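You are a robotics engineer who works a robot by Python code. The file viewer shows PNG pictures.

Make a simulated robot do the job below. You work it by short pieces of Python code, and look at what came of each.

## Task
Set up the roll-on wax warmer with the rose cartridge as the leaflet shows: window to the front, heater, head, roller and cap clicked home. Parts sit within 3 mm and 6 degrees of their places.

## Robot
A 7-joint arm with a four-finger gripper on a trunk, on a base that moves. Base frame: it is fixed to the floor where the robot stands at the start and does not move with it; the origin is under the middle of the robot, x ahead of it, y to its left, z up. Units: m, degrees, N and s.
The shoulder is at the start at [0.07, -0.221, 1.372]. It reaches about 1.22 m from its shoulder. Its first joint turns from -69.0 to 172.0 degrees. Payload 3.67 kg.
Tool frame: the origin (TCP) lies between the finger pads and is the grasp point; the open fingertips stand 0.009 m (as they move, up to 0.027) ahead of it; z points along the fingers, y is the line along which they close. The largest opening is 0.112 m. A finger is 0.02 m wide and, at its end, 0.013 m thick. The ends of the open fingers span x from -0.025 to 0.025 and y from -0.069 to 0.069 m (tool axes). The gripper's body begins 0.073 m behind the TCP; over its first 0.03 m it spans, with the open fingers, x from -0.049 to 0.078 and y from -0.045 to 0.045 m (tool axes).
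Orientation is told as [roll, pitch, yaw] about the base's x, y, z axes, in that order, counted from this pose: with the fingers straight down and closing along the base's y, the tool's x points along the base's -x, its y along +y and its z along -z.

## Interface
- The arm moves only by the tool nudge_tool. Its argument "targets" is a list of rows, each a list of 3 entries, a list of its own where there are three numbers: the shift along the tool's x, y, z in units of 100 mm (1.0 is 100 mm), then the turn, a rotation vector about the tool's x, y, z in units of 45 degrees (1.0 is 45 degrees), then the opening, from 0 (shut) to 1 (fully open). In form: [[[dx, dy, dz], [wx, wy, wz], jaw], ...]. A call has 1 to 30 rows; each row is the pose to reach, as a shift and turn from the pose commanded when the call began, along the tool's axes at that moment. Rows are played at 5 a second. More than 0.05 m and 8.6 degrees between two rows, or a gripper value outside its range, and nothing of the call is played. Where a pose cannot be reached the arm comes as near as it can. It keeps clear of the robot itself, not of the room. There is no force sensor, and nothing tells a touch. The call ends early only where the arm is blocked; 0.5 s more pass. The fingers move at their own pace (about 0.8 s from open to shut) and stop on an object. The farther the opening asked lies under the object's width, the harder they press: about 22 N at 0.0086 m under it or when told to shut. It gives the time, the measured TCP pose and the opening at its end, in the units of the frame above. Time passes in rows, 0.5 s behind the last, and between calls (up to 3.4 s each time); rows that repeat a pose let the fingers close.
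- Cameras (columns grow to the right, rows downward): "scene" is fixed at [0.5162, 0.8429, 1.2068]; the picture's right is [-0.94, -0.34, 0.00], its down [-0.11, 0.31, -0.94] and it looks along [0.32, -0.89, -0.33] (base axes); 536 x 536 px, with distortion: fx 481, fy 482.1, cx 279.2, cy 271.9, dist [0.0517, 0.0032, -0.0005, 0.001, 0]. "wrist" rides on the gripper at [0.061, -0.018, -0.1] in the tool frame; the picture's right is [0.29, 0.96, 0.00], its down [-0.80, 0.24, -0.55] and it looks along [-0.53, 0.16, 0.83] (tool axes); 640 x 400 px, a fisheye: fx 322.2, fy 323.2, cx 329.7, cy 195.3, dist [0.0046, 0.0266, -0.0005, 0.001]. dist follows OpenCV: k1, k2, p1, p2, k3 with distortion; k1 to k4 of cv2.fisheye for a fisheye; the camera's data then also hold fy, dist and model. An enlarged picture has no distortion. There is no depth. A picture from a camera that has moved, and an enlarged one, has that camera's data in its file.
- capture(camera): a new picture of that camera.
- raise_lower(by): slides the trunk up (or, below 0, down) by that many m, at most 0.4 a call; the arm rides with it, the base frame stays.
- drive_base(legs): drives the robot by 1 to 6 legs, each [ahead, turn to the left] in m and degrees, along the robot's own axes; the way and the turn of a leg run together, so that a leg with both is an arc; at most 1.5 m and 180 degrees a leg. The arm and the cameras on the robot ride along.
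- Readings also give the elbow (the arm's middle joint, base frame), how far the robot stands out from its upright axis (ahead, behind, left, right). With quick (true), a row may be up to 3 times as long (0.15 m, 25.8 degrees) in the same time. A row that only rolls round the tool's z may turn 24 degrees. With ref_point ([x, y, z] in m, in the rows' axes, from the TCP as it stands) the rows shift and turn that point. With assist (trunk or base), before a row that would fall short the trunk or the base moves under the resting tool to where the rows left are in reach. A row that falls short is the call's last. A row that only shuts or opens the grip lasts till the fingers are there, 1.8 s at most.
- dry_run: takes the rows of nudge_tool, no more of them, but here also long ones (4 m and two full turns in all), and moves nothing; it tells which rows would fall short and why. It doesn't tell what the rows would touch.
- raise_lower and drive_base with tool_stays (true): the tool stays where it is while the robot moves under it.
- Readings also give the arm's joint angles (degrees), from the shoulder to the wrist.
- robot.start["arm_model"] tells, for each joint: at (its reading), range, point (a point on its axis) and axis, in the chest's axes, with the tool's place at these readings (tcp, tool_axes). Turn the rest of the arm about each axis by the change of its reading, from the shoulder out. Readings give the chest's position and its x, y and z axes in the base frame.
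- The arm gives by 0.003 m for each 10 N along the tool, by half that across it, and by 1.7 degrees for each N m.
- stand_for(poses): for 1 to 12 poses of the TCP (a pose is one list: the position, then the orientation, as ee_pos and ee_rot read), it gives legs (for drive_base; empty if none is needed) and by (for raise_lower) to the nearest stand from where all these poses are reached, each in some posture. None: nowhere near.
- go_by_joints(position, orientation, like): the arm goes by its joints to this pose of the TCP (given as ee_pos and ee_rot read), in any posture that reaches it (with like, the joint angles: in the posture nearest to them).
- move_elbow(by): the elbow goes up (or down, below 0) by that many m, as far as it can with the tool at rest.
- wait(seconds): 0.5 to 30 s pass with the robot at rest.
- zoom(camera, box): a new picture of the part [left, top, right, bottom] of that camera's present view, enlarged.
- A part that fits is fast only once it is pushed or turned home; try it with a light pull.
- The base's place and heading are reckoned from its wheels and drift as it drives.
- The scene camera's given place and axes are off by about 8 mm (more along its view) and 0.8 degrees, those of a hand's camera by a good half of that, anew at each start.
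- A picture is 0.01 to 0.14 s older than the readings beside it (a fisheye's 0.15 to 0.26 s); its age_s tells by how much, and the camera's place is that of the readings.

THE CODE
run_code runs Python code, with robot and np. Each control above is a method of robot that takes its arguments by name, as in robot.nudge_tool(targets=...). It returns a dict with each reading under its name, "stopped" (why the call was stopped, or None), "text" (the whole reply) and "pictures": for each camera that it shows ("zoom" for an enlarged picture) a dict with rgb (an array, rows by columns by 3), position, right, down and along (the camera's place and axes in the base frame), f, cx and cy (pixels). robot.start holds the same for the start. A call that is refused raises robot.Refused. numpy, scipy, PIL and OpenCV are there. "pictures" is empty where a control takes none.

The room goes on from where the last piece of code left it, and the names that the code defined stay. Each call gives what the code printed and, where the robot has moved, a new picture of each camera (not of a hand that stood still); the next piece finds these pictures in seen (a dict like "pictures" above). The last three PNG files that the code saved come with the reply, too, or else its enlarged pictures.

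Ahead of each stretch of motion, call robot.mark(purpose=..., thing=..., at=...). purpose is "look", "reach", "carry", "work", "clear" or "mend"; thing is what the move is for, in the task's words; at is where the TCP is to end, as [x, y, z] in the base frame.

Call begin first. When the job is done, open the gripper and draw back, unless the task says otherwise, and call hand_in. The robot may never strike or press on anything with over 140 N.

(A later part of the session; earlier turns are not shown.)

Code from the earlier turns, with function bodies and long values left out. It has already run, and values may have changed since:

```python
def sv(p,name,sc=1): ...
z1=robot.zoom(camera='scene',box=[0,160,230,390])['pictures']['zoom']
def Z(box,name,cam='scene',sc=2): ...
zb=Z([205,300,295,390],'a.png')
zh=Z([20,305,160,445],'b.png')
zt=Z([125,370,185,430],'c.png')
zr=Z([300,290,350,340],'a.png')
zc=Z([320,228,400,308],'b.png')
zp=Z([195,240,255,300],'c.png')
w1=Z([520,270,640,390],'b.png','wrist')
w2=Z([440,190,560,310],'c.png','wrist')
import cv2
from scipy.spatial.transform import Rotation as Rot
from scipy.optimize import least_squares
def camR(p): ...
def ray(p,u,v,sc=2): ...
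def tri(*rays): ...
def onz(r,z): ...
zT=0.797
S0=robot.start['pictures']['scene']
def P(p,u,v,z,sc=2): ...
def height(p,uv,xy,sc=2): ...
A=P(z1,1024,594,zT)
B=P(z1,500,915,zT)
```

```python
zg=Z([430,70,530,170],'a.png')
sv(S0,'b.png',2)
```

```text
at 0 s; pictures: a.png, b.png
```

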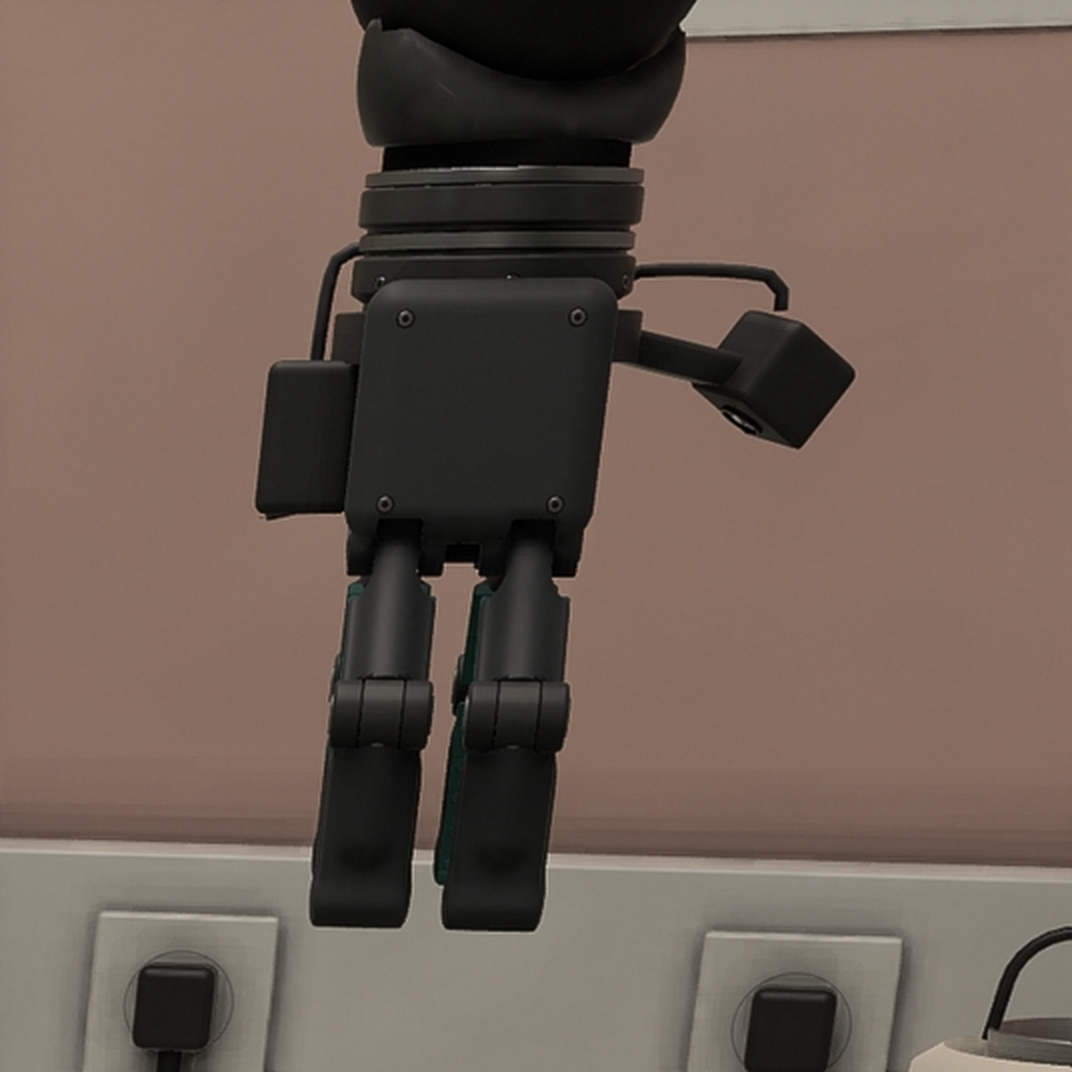

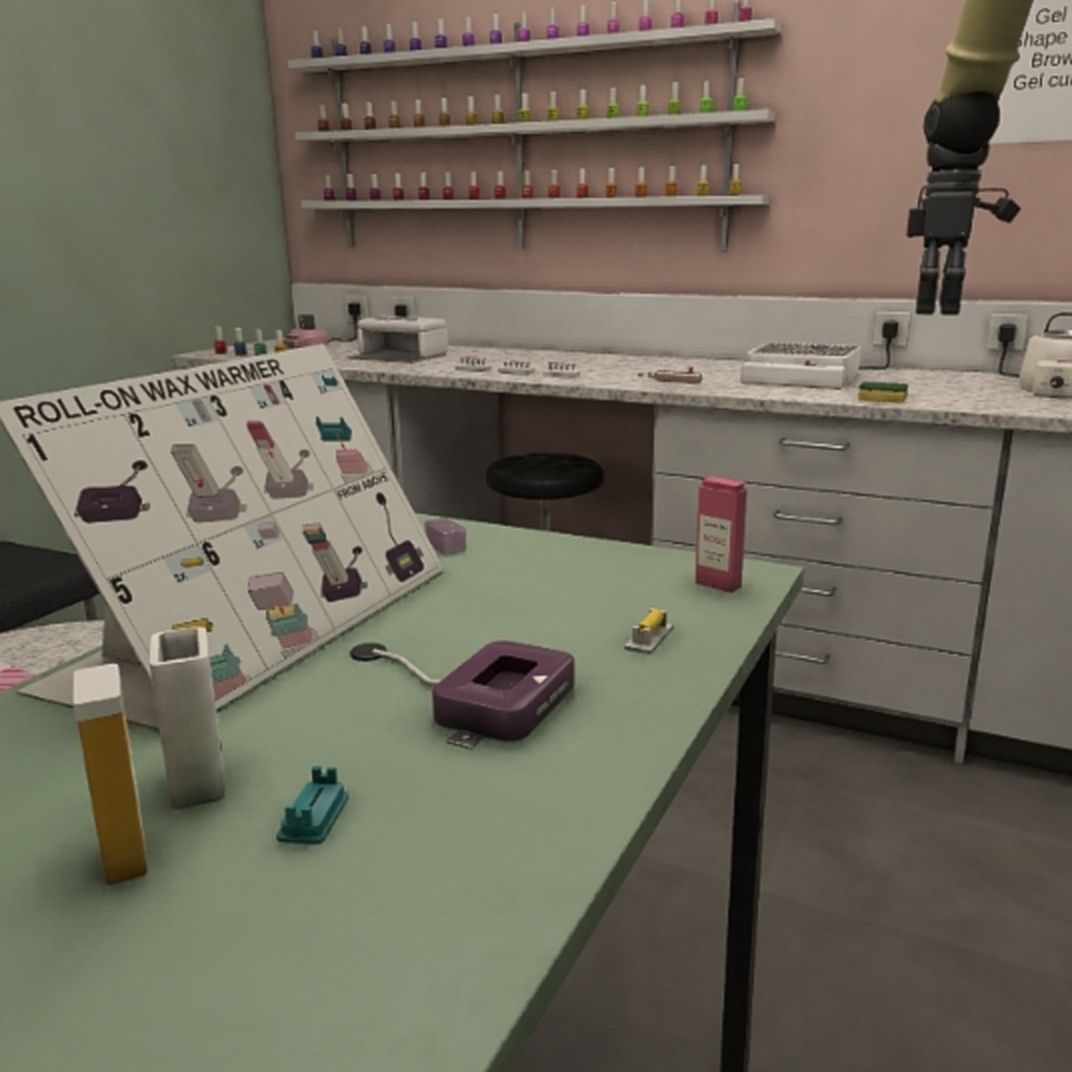

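```python
poses=[[0.984,0.339,0.90,0,0,130],[0.984,0.339,1.0,0,0,130],[0.813,0.147,0.92,0,0,85],[0.813,0.147,1.10,0,0,85],[0.69,-0.195,0.93,0,0,-19],[0.69,-0.195,1.05,0,0,-19],
[0.876,0.349,0.825,0,0,102],[0.727,-0.025,0.83,0,0,85],[1.045,-0.21,0.83,0,0,143]]
r=robot.stand_for(poses=poses); print(r['text'])
AM=robot.start['arm_model']
def fk(q):
    R=np.eye(3);t=np.zeros(3); pts=[]
    for i in range(7):
        a=np.array(AM['axis'][i]);a=a/np.linalg.norm(a);p=np.array(AM['point'][i])
        pts.append(R@p+t)
        Ri=Rot.from_rotvec(a*np.radians(q[i]-AM['at'][i])).as_matrix()
        t=t+R@(p-Ri@p);R=R@Ri
    return R@np.array(AM['tcp'])+t,R@np.array(AM['tool_axes']).T,pts
R0=np.diag([-1.,1,-1])
def RR(rpy): return Rot.from_euler('xyz',rpy,degrees=True).as_matrix()@R0
def rpy(R): return Rot.from_matrix(R@R0.T).as_euler('xyz',degrees=True)
def ik(p,R,q0,base):
    Rb=Rot.from_euler('z',base[2],degrees=True).as_matrix(); c=np.array([base[0],base[1],1.3727])
    p=Rb.T@(np.array(p)-c);R=Rb.T@R
    lo=np.array(AM['range'])[:,0];hi=np.array(AM['range'])[:,1]
    def f(q):
        x,M,_=fk(q); return np.r_[(x-p)*1000,Rot.from_matrix(M@R.T).as_rotvec()*300,(q-q0)*0.003]
    s=least_squares(f,np.clip(q0,lo+1e-3,hi-1e-3),bounds=(lo,hi)); return s.x,np.linalg.norm(s.fun[:6]),Rb@fk(s.x)[2][3]+c
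for base in [(0.2,0,0),(0.198,0.026,15),(0.18,0.04,25)]:
    print(base)
    for ps in poses:
        q,e,el=ik(ps[:3],RR(ps[3:]),np.array(AM['at']),base); print(ps,q.round(0),round(e,2),el)
# leaflet lean
A=P(z1,1024,594,zT);B=P(z1,500,915,zT);e=(B-A)/np.linalg.norm(B-A)
o,d=ray(z1,750,58); t=np.dot(A-o,e)/np.dot(d,e); T=o+d*t; print('top right',T)
n=np.cross(e,T-A);o,d=ray(S0,0,202,1); print('top left',o+d*np.dot(A-o,n)/np.dot(d,n))
W0=robot.start['pictures']['wrist']
print(P(W0,333,287,0,1),P(W0,545,40,0.1,1),P(W0,397,88,0,1),P(W0,345,195,0,1),P(W0,548,169,0,1))
```

```text
legs: [[0.0, 33.7], [0.2704, 0.0], [0.0, -33.7]]
by: -0.1
(0.2, 0, 0)
[0.984, 0.339, 0.9, 0, 0, 130] [ 93. -23.  40.  49. -49. -56. -72.] 0.0 [0.74   0.0042 1.3668]
[0.984, 0.339, 1.0, 0, 0, 130] [104. -23.  39.  55. -40. -57. -74.] 0.0 [0.7325 0.0037 1.4584]
[0.813, 0.147, 0.92, 0, 0, 85] [120. -23.  23. 101. -28. -20. -28.] 0.0 [ 0.695  -0.0043  1.583 ]
[0.813, 0.147, 1.1, 0, 0, 85] [141. -23.  26. 106.   0. -29. -51.] 0.0 [ 0.5905 -0.0027  1.7213]
[0.69, -0.195, 0.93, 0, 0, -19] [123.   6.   7. 132.  47.  12. -29.] 0.0 [ 0.7229 -0.2715  1.6256]
[0.69, -0.195, 1.05, 0, 0, -19] [140.  -6.   1. 137.  54.  -5. -31.] 0.0 [ 0.6278 -0.1677  1.7481]
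[0.876, 0.349, 0.825, 0, 0, 102] [ 91. -23.  41.  62. -60. -48. -29.] 0.0 [0.7396 0.0044 1.3538]
[0.727, -0.025, 0.83, 0, 0, 85] [113. -21.  10. 116.  11.   4. -73.] 0.0 [ 0.7286 -0.0317  1.5329]
[1.045, -0.21, 0.83, 0, 0, 143] [ 103.    3.    5.   75.  -11.  -29. -134.] 0.0 [ 0.7842 -0.242   1.4549]
(0.198, 0.026, 15)
[0.984, 0.339, 0.9, 0, 0, 130] [107. -23.   4.  68.   4. -38. -95.] 0.0 [0.7207 0.1506 1.4778]
[0.984, 0.339, 1.0, 0, 0, 130] [117. -23.   6.  73.   7. -42. -97.] 0.0 [0.6963 0.1452 1.5553]
[0.813, 0.147, 0.92, 0, 0, 85] [122. -18.   7. 111.  17. -10. -68.] 0.0 [0.7012 0.1017 1.6076]
[0.813, 0.147, 1.1, 0, 0, 85] [143. -17.  10. 117.  17. -24. -67.] 0.0 [0.6005 0.0663 1.7459]
[0.69, -0.195, 0.93, 0, 0, -19] [126.  29.  -5. 138.  39.  20. -29.] 0.0 [ 0.7629 -0.3114  1.6129]
[0.69, -0.195, 1.05, 0, 0, -19] [143.  15. -14. 144.  48.   5. -34.] 0.0 [ 0.6765 -0.2226  1.7519]
[0.876, 0.349, 0.825, 0, 0, 102] [105. -23.  13.  78. -15. -27. -49.] 0.0 [0.7211 0.1556 1.4593]
[0.727, -0.025, 0.83, 0, 0, 85] [111.  -3.   3. 124.   7.  13. -74.] 0.0 [ 0.7961 -0.0159  1.5278]
[1.045, -0.21, 0.83, 0, 0, 143] [ 107.   22.    0.   84.  -17.  -23. -133.] 0.0 [ 0.8282 -0.236   1.4805]
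(0.18, 0.04, 25)
[0.984, 0.339, 0.9, 0, 0, 130] [109. -12.   1.  75.   6. -34. -98.] 0.0 [0.7358 0.1789 1.5017]
[0.984, 0.339, 1.0, 0, 0, 130] [118. -12.   2.  80.   6. -38. -98.] 0.0 [0.7134 0.1646 1.5794]
[0.813, 0.147, 0.92, 0, 0, 85] [122.  -6.   2. 115.  16.  -7. -70.] 0.0 [0.7287 0.1138 1.6143]
[0.813, 0.147, 1.1, 0, 0, 85] [142.  -8.   1. 121.  16. -21. -69.] 0.0 [0.6187 0.0808 1.757 ]
[0.69, -0.195, 0.93, 0, 0, -19] [133.  41. -18. 139.  36.  21. -33.] 0.0 [ 0.7602 -0.3185  1.6114]
[0.69, -0.195, 1.05, 0, 0, -19] [155.  36. -26. 144.  79.  18. -75.] 5.82 [ 0.6573 -0.3348  1.7295]
[0.876, 0.349, 0.825, 0, 0, 102] [107. -20.  -0.  84.  16. -22. -72.] 0.0 [0.6941 0.2342 1.4772]
[0.727, -0.025, 0.83, 0, 0, 85] [111.  10.  -3. 127.   4.  16. -75.] 0.0 [ 0.821  -0.0105  1.5234]
[1.045, -0.21, 0.83, 0, 0, 143] [ 110.   35.   -5.   86.  -19.  -22. -135.] 0.0 [ 0.8362 -0.2283  1.4849]
top right [ 1.1509 -0.1327  1.0577]
top left [1.19   0.2682 1.0573]
[ 1.7703 -0.179   0.    ] [0.231  0.1667 0.1   ] [ 0.641  -0.2726  0.    ] [ 1.1599 -0.3116  0.    ] [0.7229 0.6053 0.    ]
at 0 s; pictures: scene, wrist
```

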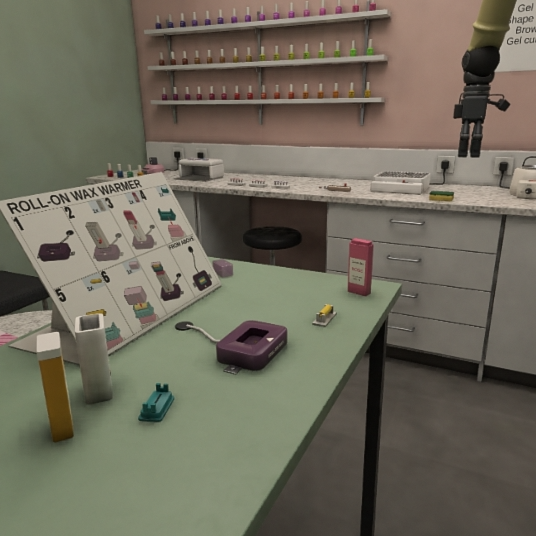

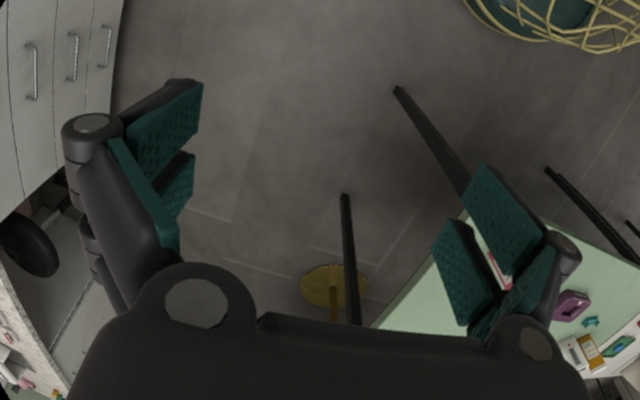

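```python
LOG=[]
def log(r,tag):
    LOG.append(dict(tag=tag,r=r))
    print(tag,'t',r['t'],'pos',r['ee_pos'],'rot',r['ee_rot'],'w',r['width'],'q',r['joint angles'],'stopped',r['stopped'],'base',r['robot x, y, heading'],'chest',r['chest position'])
robot.mark(purpose='reach',thing='heater',at=[0.81,-0.38,1.09])
r=robot.drive_base(legs=[[0.17,18]]); log(r,'drive'); print(r['text'])
for k,v in r['pictures'].items(): print(k,{a:b for a,b in v.items() if a!='rgb'})
```

```text
drive t 1.9 pos [0.8123, -0.3788, 1.0882] rot [0.0, 0.1, 18.3] w 0.1119 q [144.4, 19.3, -37.1, 121.5, 22.7, -20.8, -61.9] stopped None base [0.1716, 0.0287, 18.0] chest [0.1712, 0.0263, 1.3725]
t: 1.9
ee_pos: [0.8123, -0.3788, 1.0882]
ee_rot: [0.0, 0.1, 18.3]
width: 0.1119
joint angles: [144.4, 19.3, -37.1, 121.5, 22.7, -20.8, -61.9]
elbow: [0.6553, -0.248, 1.7474]
trunk travel left (down, up): [-0.82, 0.02]
robot x, y, heading: [0.1716, 0.0287, 18.0]
stands out: [0.548, 0.28, 0.3, 0.664]
chest position: [0.1712, 0.0263, 1.3725]
chest axes: [[0.9494, 0.314, -0.0019], [-0.314, 0.9494, 0.0005], [0.0019, 0.0002, 1.0]]
at 2 s; pictures: scene, wrist
```

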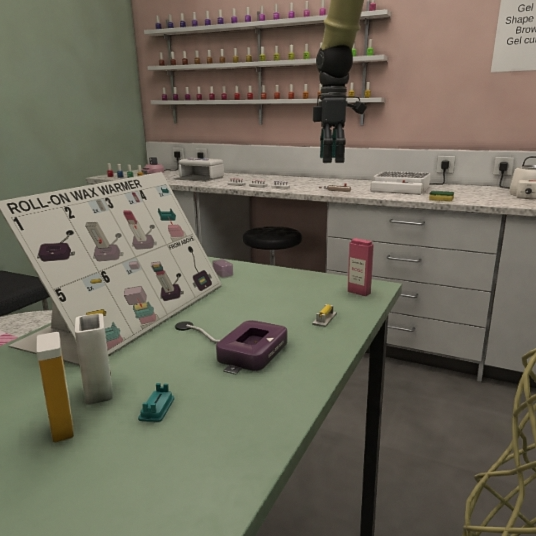

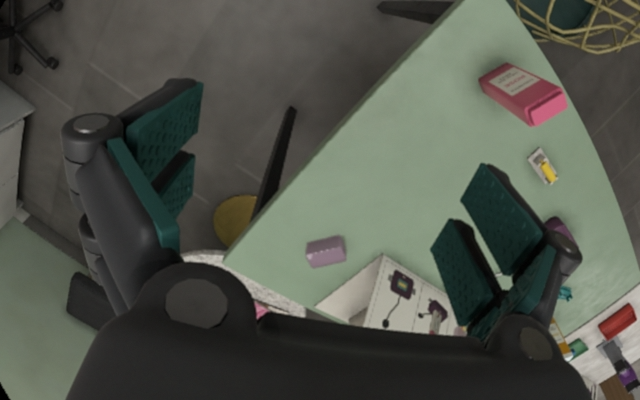

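```python
ST={}
ST[1]=dict(r=r,W=seen['wrist'],S=seen['scene'])
print({a:b for a,b in seen['wrist'].items() if a!='rgb'})
ST[1]['rose']=Z([470,45,580,155],'a.png','wrist',1.6)
ST[1]['roll']=Z([510,132,577,199],'b.png','wrist',1.6)
ST[1]['cap']=Z([293,218,360,285],'c.png','wrist',1.6)
ST[1]['leaf']=robot.zoom(camera='wrist',box=[355,240,465,350])['pictures']['zoom']
ST[1]['grip']=robot.zoom(camera='scene',box=[290,78,380,168])['pictures']['zoom']
```

```text
{'position': array([ 0.7595, -0.4134,  1.1872]), 'right': array([-0.5729,  0.8196,  0.0028]), 'down': array([0.6844, 0.4763, 0.552 ]), 'along': array([ 0.4511,  0.3182, -0.8338]), 'f': 322.2, 'cx': 329.7, 'cy': 195.3, 'fy': 323.2, 'dist': array([ 0.0046,  0.0266, -0.0005,  0.001 ]), 'model': 'fisheye', 'age_s': 0.207}
at 2 s; pictures: a.png, b.png, c.png
```

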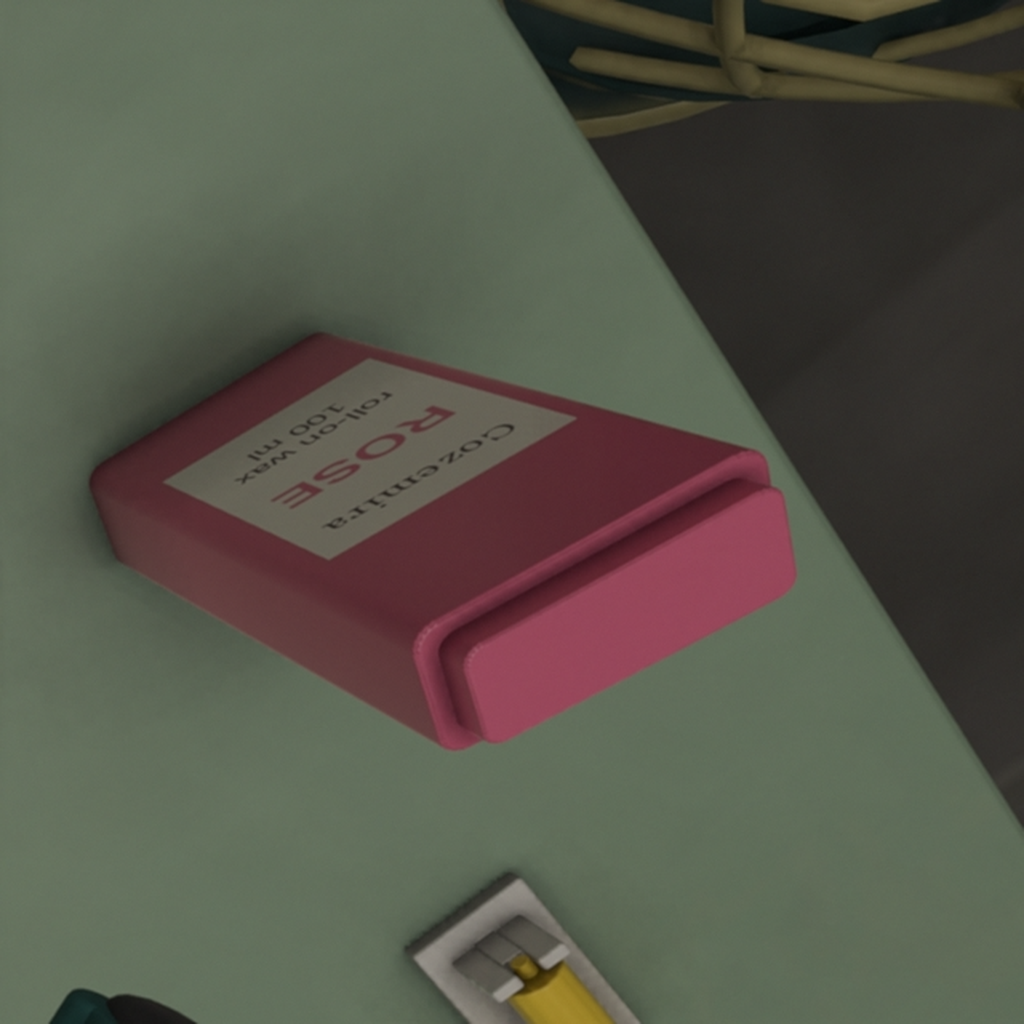

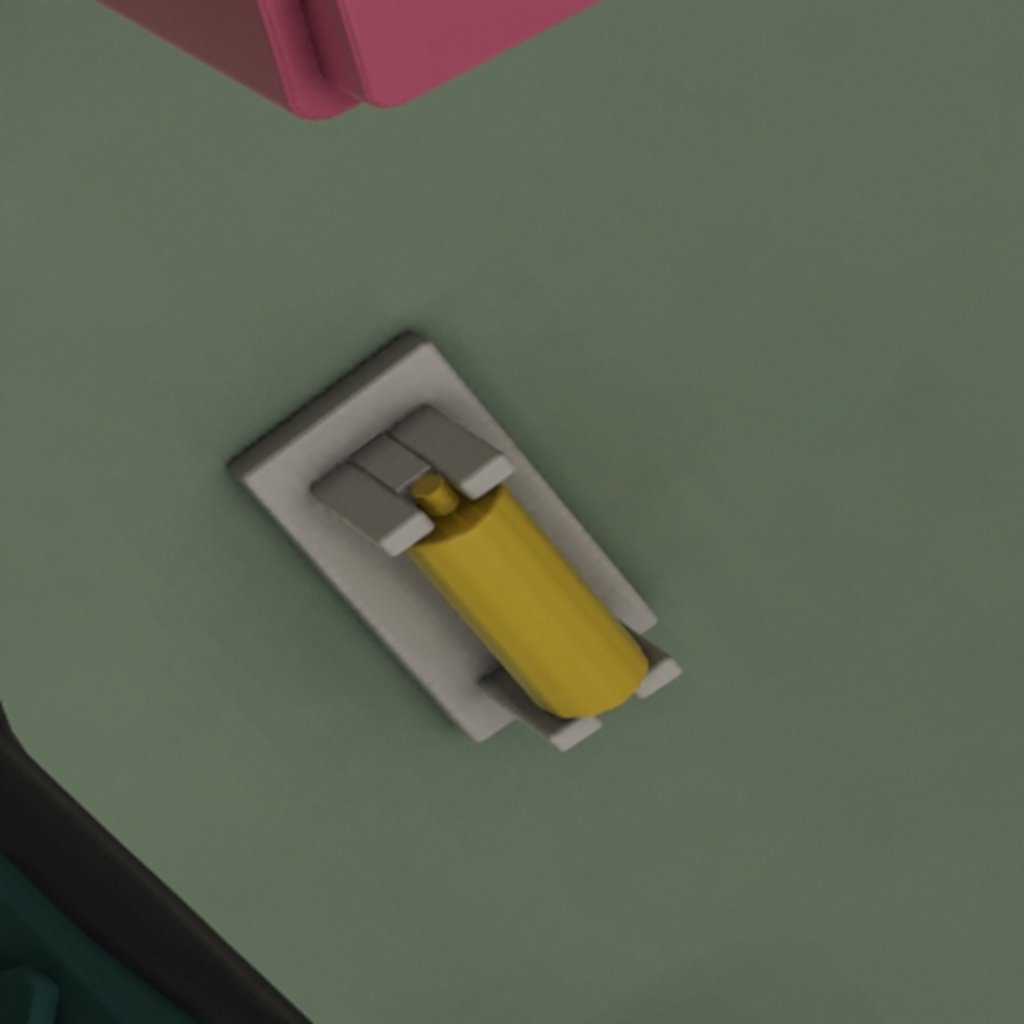

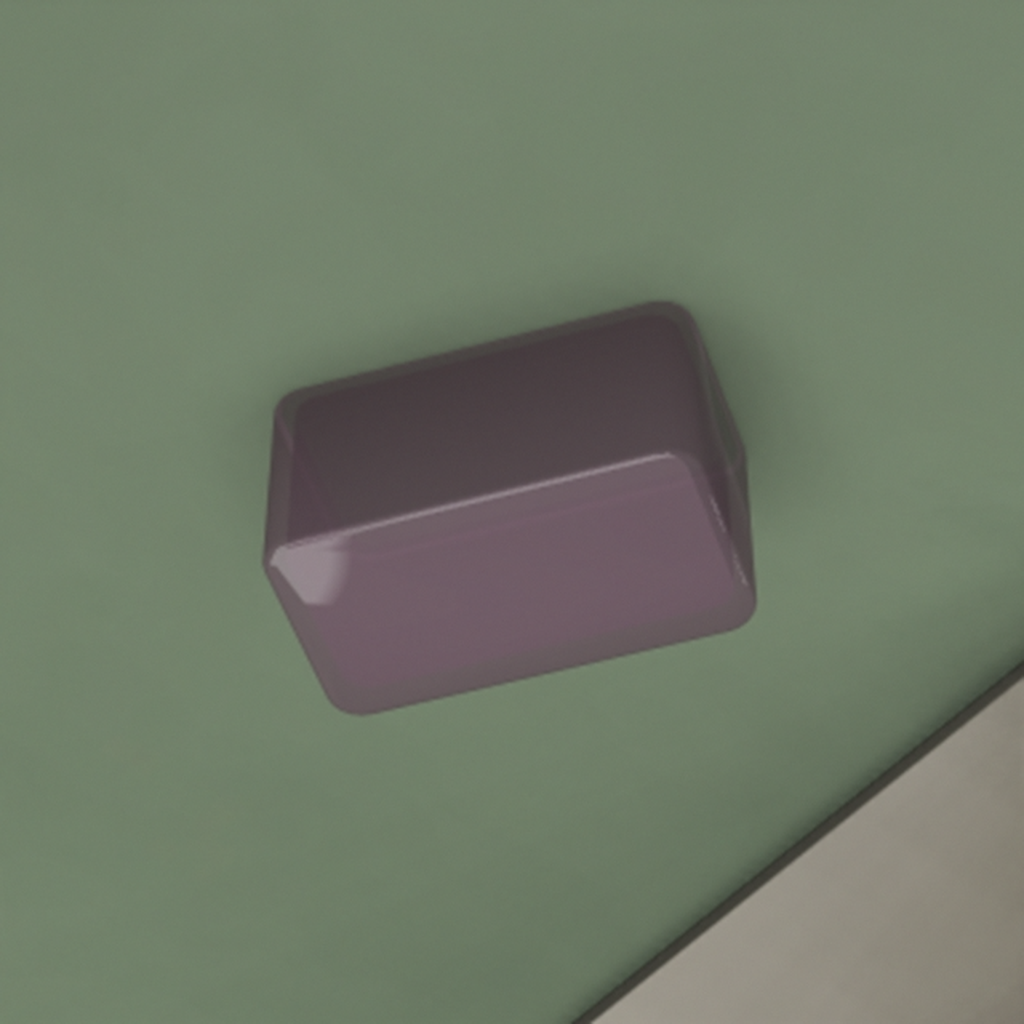

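```python
from scipy.interpolate import PchipInterpolator, CubicSpline
CMD=dict(p=np.array([0.8118,-0.3787,1.0885]),R=RR([0,0,18.2]),jaw=1.0)
WMAX=0.112
def plan(wps,vmax=0.042,wmax=7.8,acc=0.35,nmin=1):
    """wps: list of (pos, R or rpy, jaw). smooth path, returns list of (p,R,jaw)"""
    Ps=[CMD['p']];Rs=[CMD['R']];Js=[CMD['jaw']]
    for p,R,j in wps:
        Ps.append(np.array(p,float));Rs.append(R if np.ndim(R)==2 else RR(R));Js.append(Js[-1] if j is None else j)
    E=[rpy(R) for R in Rs]
    for i in range(1,len(E)): E[i][2]=E[i-1][2]+(E[i][2]-E[i-1][2]+180)%360-180
    Ps=np.array(Ps);E=np.array(E)
    seg=[max(np.linalg.norm(Ps[i+1]-Ps[i])/vmax,np.degrees(Rot.from_matrix(Rs[i].T@Rs[i+1]).magnitude())/wmax,1e-3) for i in range(len(Ps)-1)]
    s=np.r_[0,np.cumsum(seg)]
    f=PchipInterpolator(s,np.c_[Ps,E,Js])
    u=np.linspace(0,s[-1],600);Y=f(u)
    Rm=Rot.from_euler('xyz',Y[:,3:6],degrees=True)
    dl=np.maximum(np.linalg.norm(np.diff(Y[:,:3],axis=0),axis=1)/vmax,np.degrees((Rm[:-1].inv()*Rm[1:]).magnitude())/wmax)+1e-9
    L=np.r_[0,np.cumsum(dl)]
    v=np.minimum(1,np.sqrt(2*acc*np.minimum(L,L[-1]-L)+1e-6))
    T=np.r_[0,np.cumsum(dl/((v[1:]+v[:-1])/2))]
    n=max(nmin,int(np.ceil(T[-1])))
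    Y=f(np.interp(np.linspace(0,T[-1],n+1)[1:],T,u))
    return [(y[:3],RR(y[3:6]),float(np.clip(y[6],0,1))) for y in Y]
def rows_of(path):
    return [[list(map(float,CMD['R'].T@(p-CMD['p'])/0.1)),list(map(float,Rot.from_matrix(CMD['R'].T@R).as_rotvec()/(np.pi/4))),float(j)] for p,R,j in path]
def play(path,tag):
    while path:
        part,path=path[:30],path[30:]
        r=robot.nudge_tool(targets=rows_of(part))
        CMD['p'],CMD['R'],CMD['jaw']=part[-1]
        log(r,tag); LOG[-1]['cmd']=dict(CMD)
        print('  cmd',CMD['p'],rpy(CMD['R']).round(2),'diff mm',((np.array(r['ee_pos'])-CMD['p'])*1000).round(1))
        if r['stopped']: print(r['text']); break
    return r
def dry(path):
    r=robot.dry_run(targets=rows_of(path[:30])); print(len(path),r['text'])
pth=plan([([0.83,-0.15,1.07],[0,0,52],1.0),([0.85,0.07,1.04],[0,0,88],1.0)])
dry(pth)
pth2=plan([([0.83,-0.15,1.07],[0,0,52],1.0),([0.85,0.07,1.04],[0,0,88],1.0),([0.984,0.339,0.98],[0,0,130],0.7)])
dry(pth2)
```

```text
14 every row is in reach
22 every row is in reach
at 2 s; pictures: scene, wrist
```

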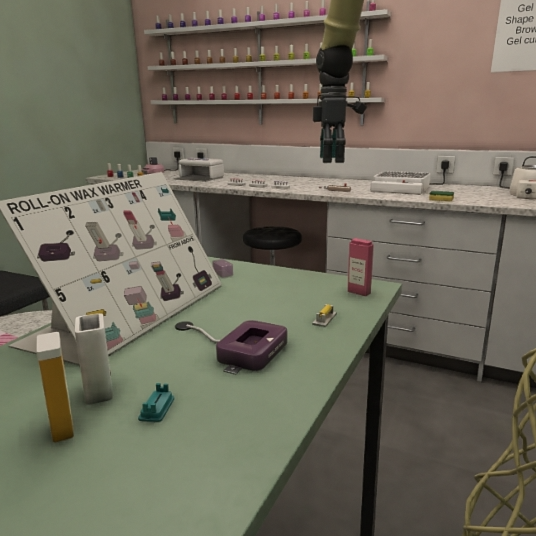

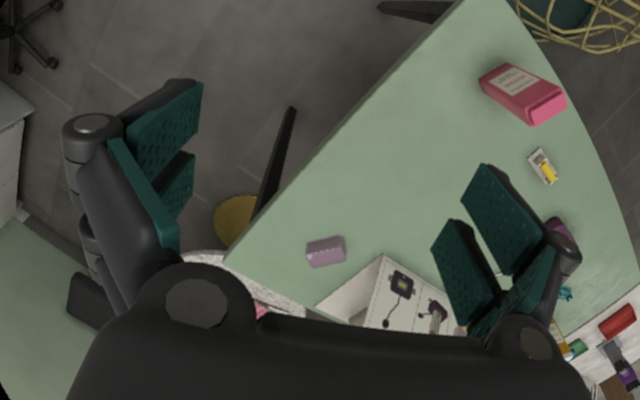

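```python
robot.mark(purpose='reach',thing='heater',at=[0.984,0.339,0.90])
r=play(pth,'toward heater')
print(r['pictures'].keys())
```

```text
toward heater t 5.7 pos [0.8488, 0.0704, 1.0426] rot [0.3, 0.1, 87.8] w 0.1119 q [134.1, -6.3, 1.5, 114.6, 9.8, -19.6, -73.4] stopped None base [0.169, 0.0231, 18.4] chest [0.1683, 0.026, 1.3714]
  cmd [0.85 0.07 1.04] [ 0.  0. 88.] diff mm [-1.2  0.4  2.6]
dict_keys([])
at 6 s; pictures: scene, wrist
```

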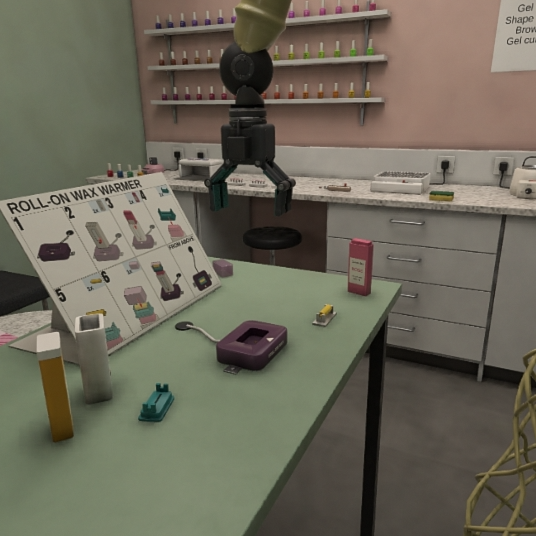

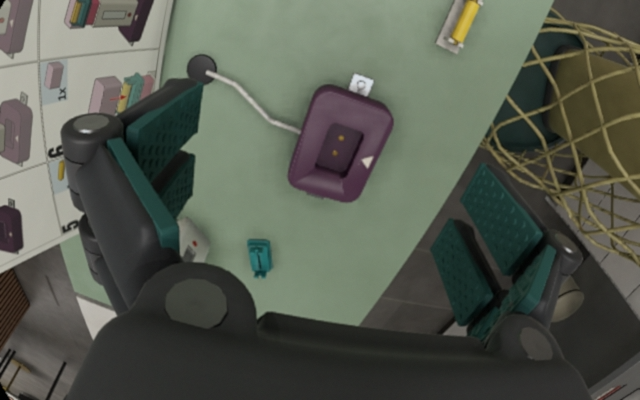

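```python
ST[2]=dict(r=r,W=seen['wrist'],S=seen['scene'],cmd=dict(CMD))
print({a:b for a,b in seen['wrist'].items() if a!='rgb'})
def ZZ(cam,box): return robot.zoom(camera=cam,box=box)['pictures']['zoom']
ST[2]['base']=Z([272,68,412,208],'a.png','wrist',1.6)
ST[2]['head']=Z([170,205,280,315],'b.png','wrist',1.6)
ST[2]['grip']=Z([195,110,305,220],'c.png','scene',2)
ST[2]['roll']=ZZ('wrist',[425,0,495,70])
ST[2]['leaf']=ZZ('wrist',[20,0,180,160])
ST[2]['leaf2']=ZZ('wrist',[0,100,130,230])
ST[2]['cord']=ZZ('wrist',[170,40,280,150])
```

```text
{'position': array([0.864 , 0.0099, 1.141 ]), 'right': array([-0.9677, -0.2521,  0.0033]), 'down': array([-0.2082,  0.8059,  0.5542]), 'along': array([-0.1424,  0.5357, -0.8323]), 'f': 322.2, 'cx': 329.7, 'cy': 195.3, 'fy': 323.2, 'dist': array([ 0.0046,  0.0266, -0.0005,  0.001 ]), 'model': 'fisheye', 'age_s': 0.19}
at 6 s; pictures: a.png, b.png, c.png
```

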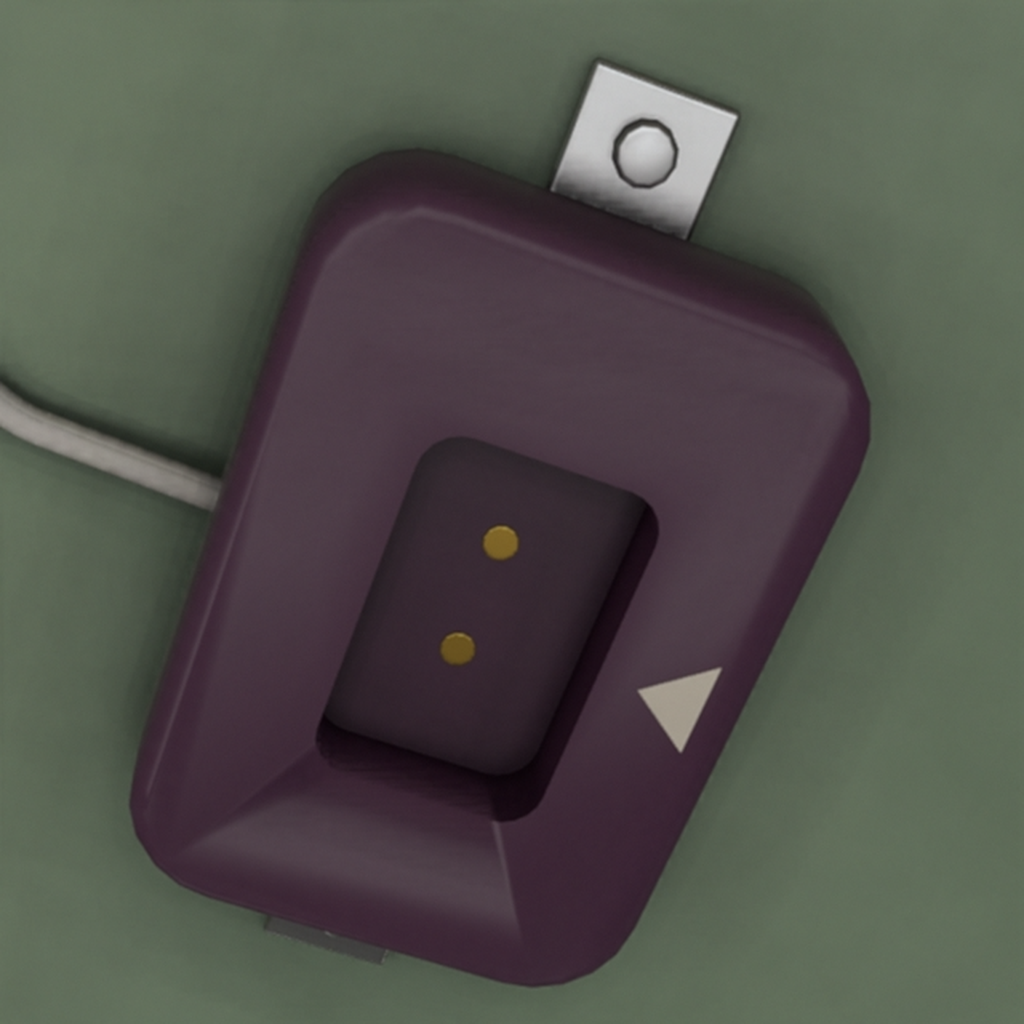

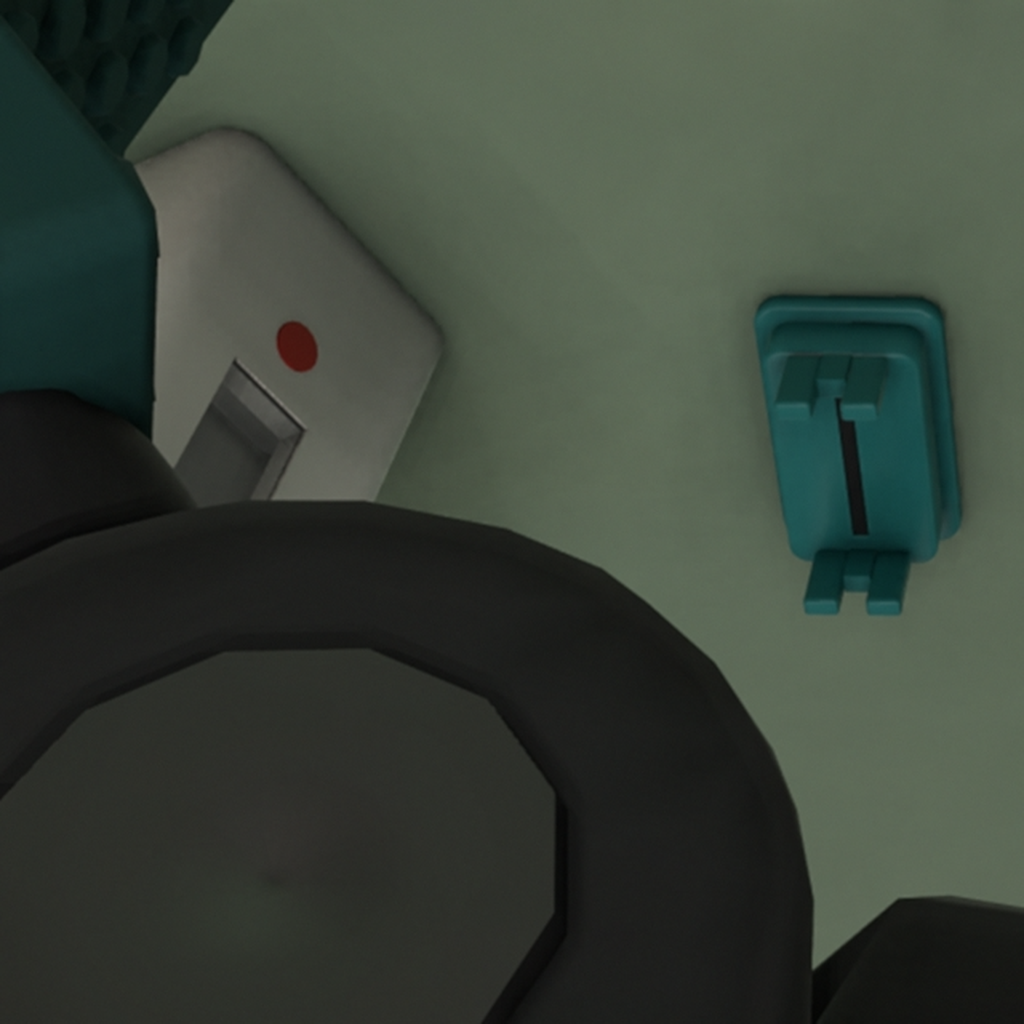

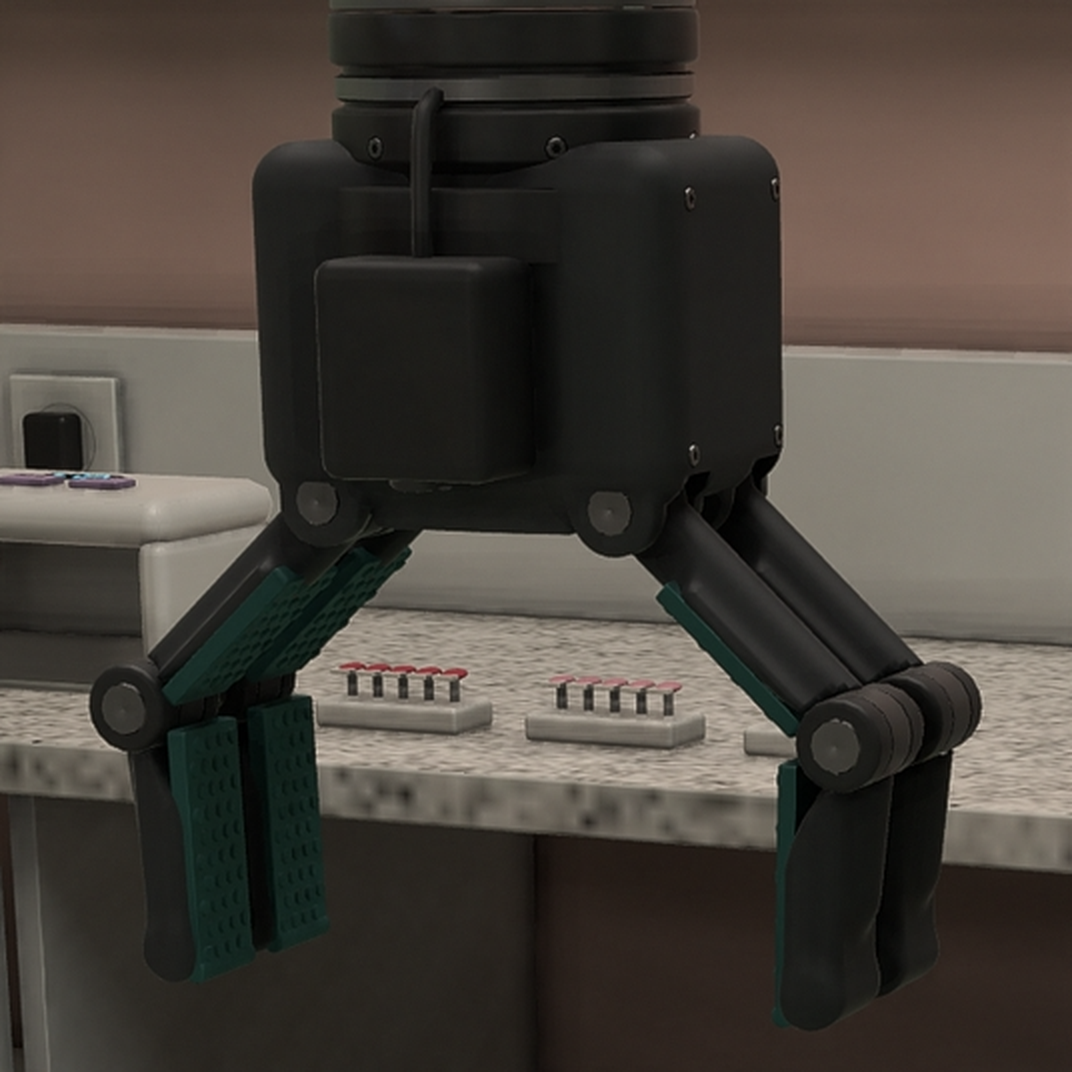

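```python
b2=ST[2]['base'];h2=ST[2]['head']
for a,b in [((729,461),(638,690)),((821,450),(722,667)),((773,497),(681,753)),((600,496),(501,543))]:
    print(tri(ray(zb,*a),ray(b2,*b,1.6)))
print('dot',tri(ray(zh,686,518),ray(h2,297,346,1.6)))
print('slot',tri(ray(zt,643,426),ray(h2,840,399,1.6)))
print('heater bottom',P(h2,448,340,0.797,1.6),P(h2,235,118,0.797,1.6))
```

```text
(array([0.787 , 0.1554, 0.8305]), [0.0022165354989754625, 0.0022165354989754685])
(array([0.7755, 0.1482, 0.8307]), [0.002159988741164322, 0.0021599887411642743])
(array([0.7769, 0.1643, 0.8308]), [0.0022247430024406848, 0.002224743002440805])
(array([0.8123, 0.1432, 0.8147]), [0.0022998518587582194, 0.002299851858758011])
dot (array([0.9682, 0.3314, 0.8305]), [0.0029486063720097, 0.0029486063720096703])
slot (array([0.8798, 0.3365, 0.8154]), [0.0030965477753000614, 0.003096547775300279])
heater bottom [0.9556 0.3604 0.797 ] [0.9937 0.3168 0.797 ]
at 6 s; pictures: none, as the robot has not moved
```

```python
pth=plan([([0.93,0.24,1.005],[0,0,114],0.85),([0.985,0.346,0.968],[0,0,130.5],0.68)])
r=play(pth,'above heater')
```

```text
above heater t 8.7 pos [0.9831, 0.3468, 0.9703] rot [0.1, -0.1, 130.7] w 0.0764 q [111.4, -15.3, 10.0, 68.6, -5.6, -42.2, -90.5] stopped None base [0.169, 0.0231, 18.4] chest [0.1672, 0.026, 1.3734]
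  cmd [0.985 0.346 0.968] [  0.    0.  130.5] diff mm [-1.9  0.8  2.3]
at 9 s; pictures: scene, wrist
```

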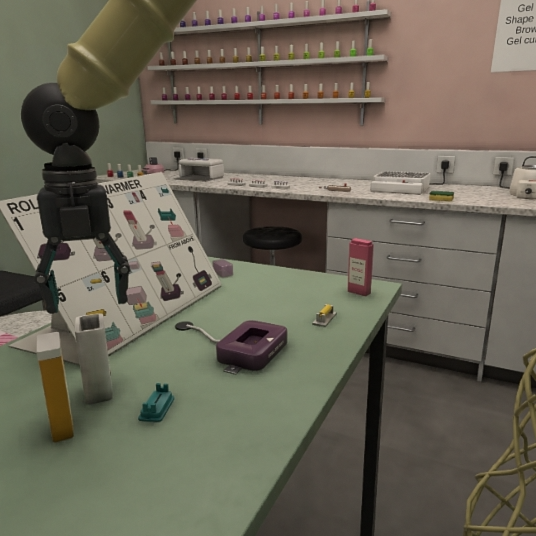

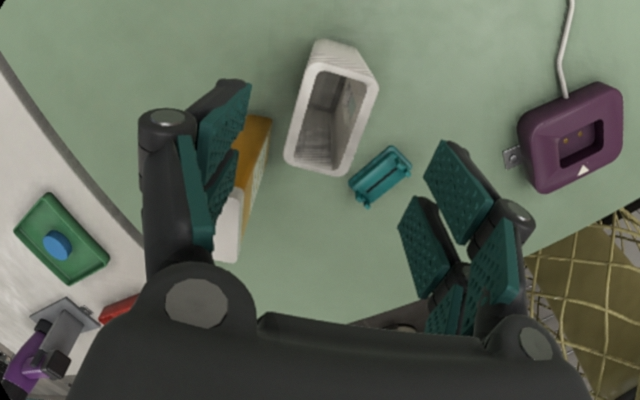

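```python
ST[3]=dict(r=r,W=seen['wrist'],S=seen['scene'],cmd=dict(CMD))
print({a:b for a,b in seen['wrist'].items() if a!='rgb'})
ST[3]['heat']=Z([255,32,405,182],'a.png','wrist',1.6)
ST[3]['head']=Z([342,138,418,214],'b.png','wrist',1.6)
ST[3]['base']=Z([497,72,627,202],'c.png','wrist',1.6)
```

```text
{'position': array([1.0356, 0.3131, 1.0684]), 'right': array([-0.5385, -0.8426, -0.002 ]), 'down': array([-0.7021,  0.4473,  0.5541]), 'along': array([-0.466 ,  0.2999, -0.8324]), 'f': 322.2, 'cx': 329.7, 'cy': 195.3, 'fy': 323.2, 'dist': array([ 0.0046,  0.0266, -0.0005,  0.001 ]), 'model': 'fisheye', 'age_s': 0.199}
at 9 s; pictures: a.png, b.png, c.png
```

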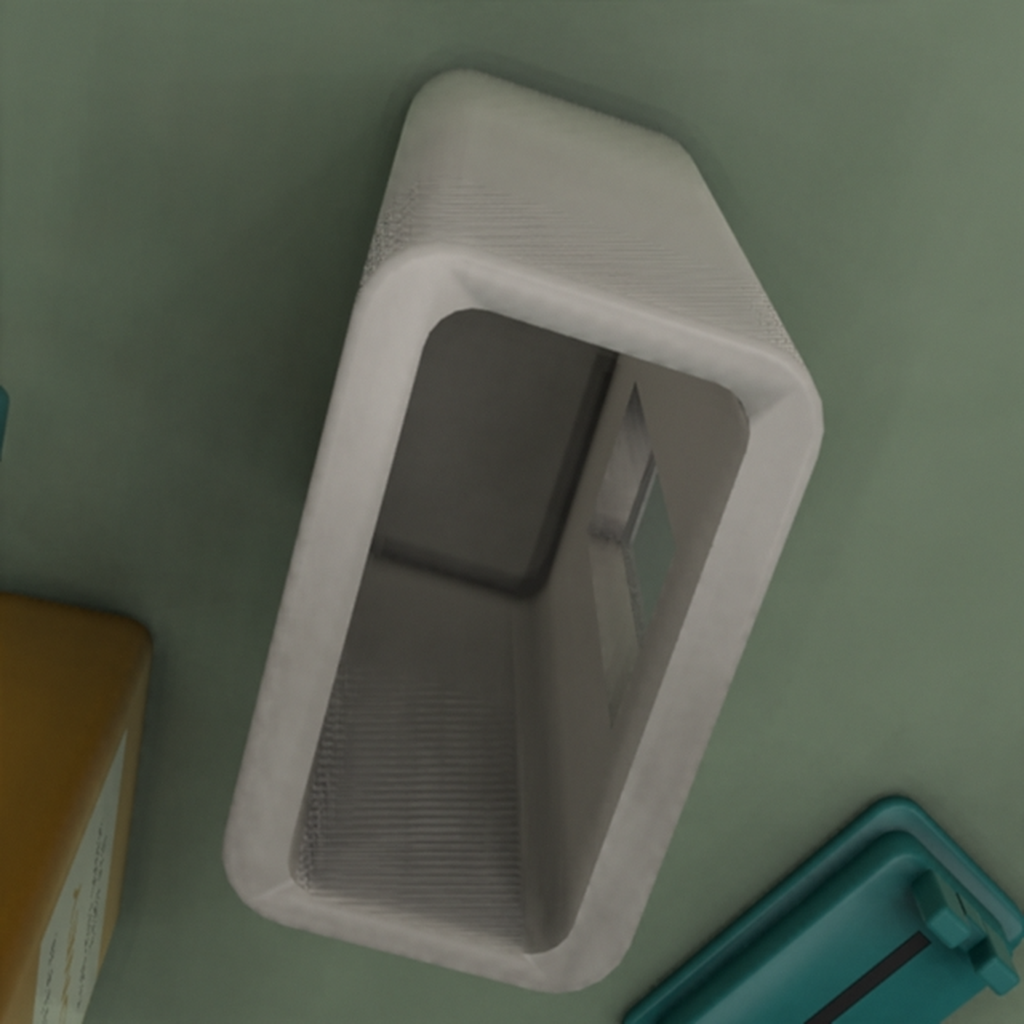

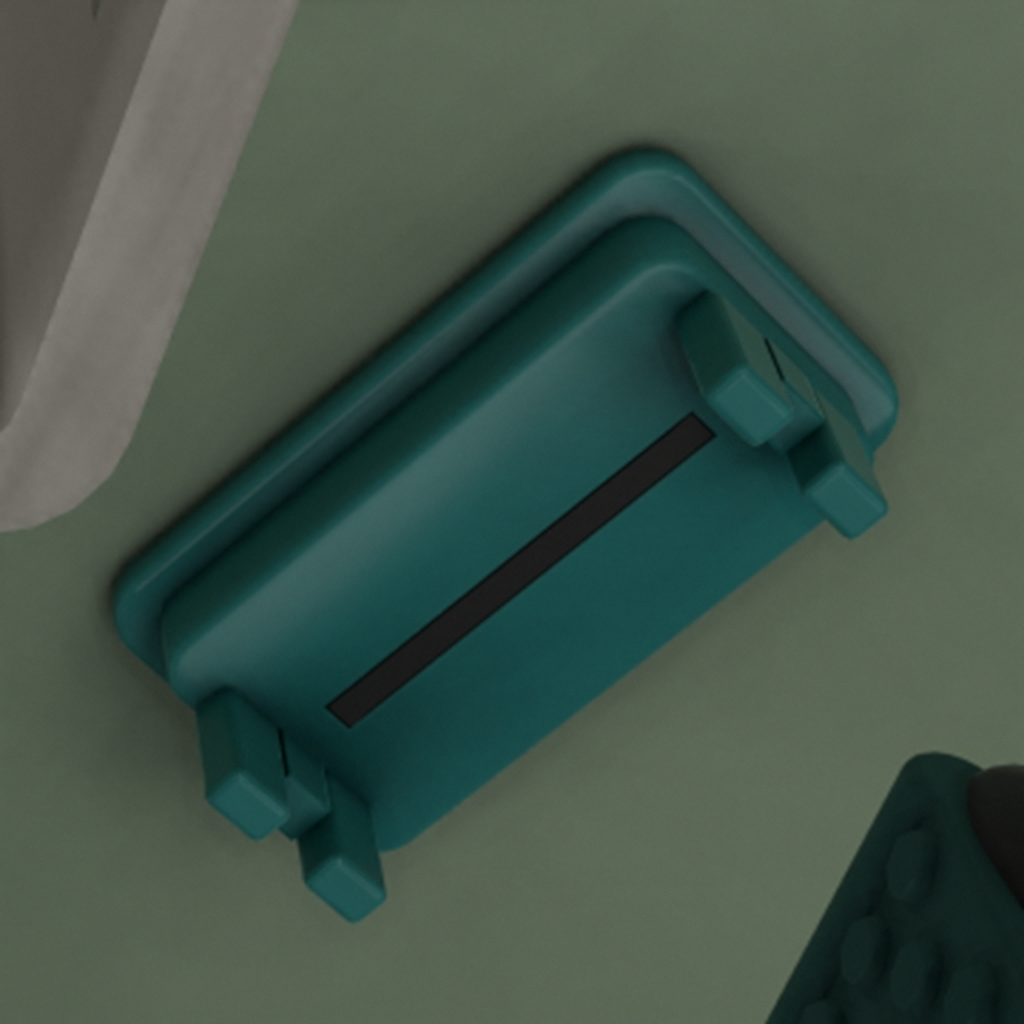

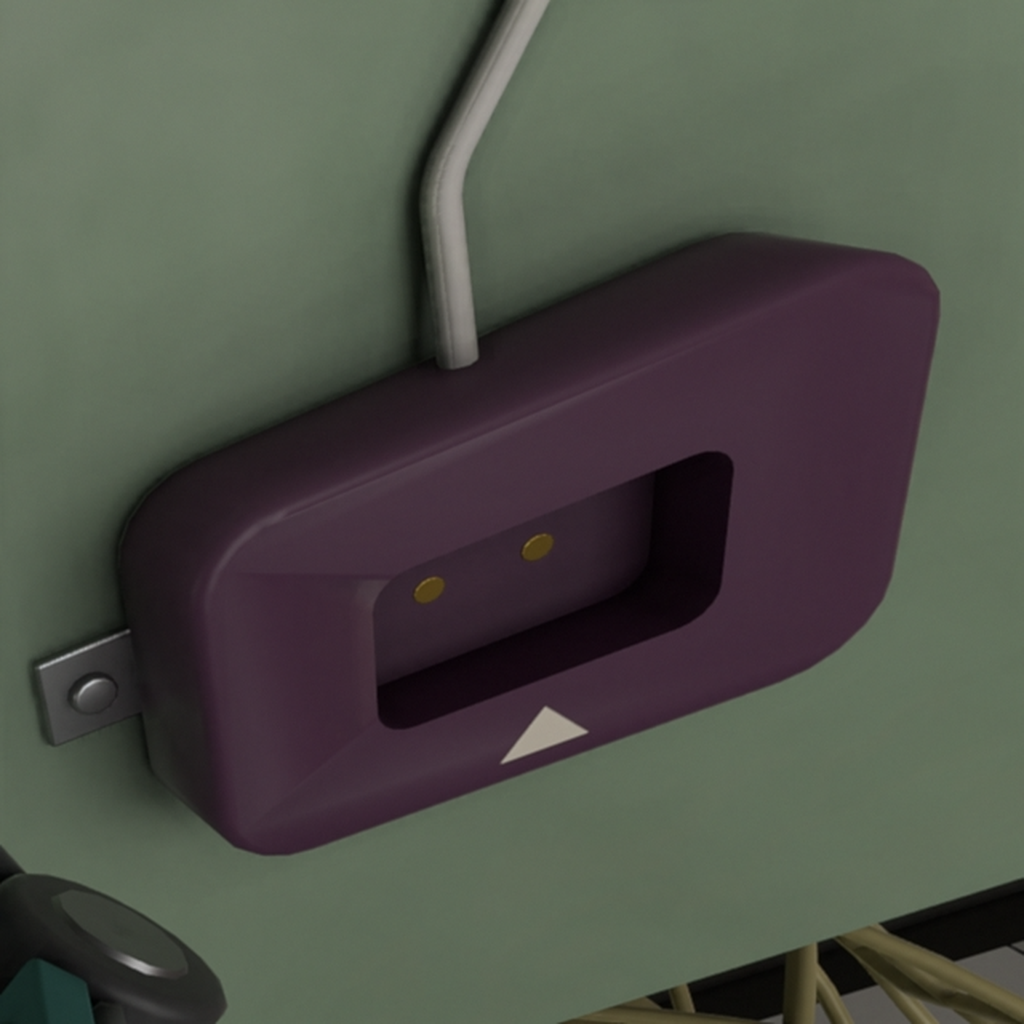

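```python
ST[3]['grip']=Z([25,205,145,325],'a.png','scene',2)
ST[3]['fl']=Z([120,70,290,340],'b.png','wrist',1.6)
ST[3]['fr']=Z([385,130,575,380],'c.png','wrist',1.6)
print(ST[3]['fl']['rgb'].shape,ST[3]['fr']['rgb'].shape)
```

```text
(640, 640, 3) (640, 640, 3)
at 9 s; pictures: a.png, b.png, c.png
```

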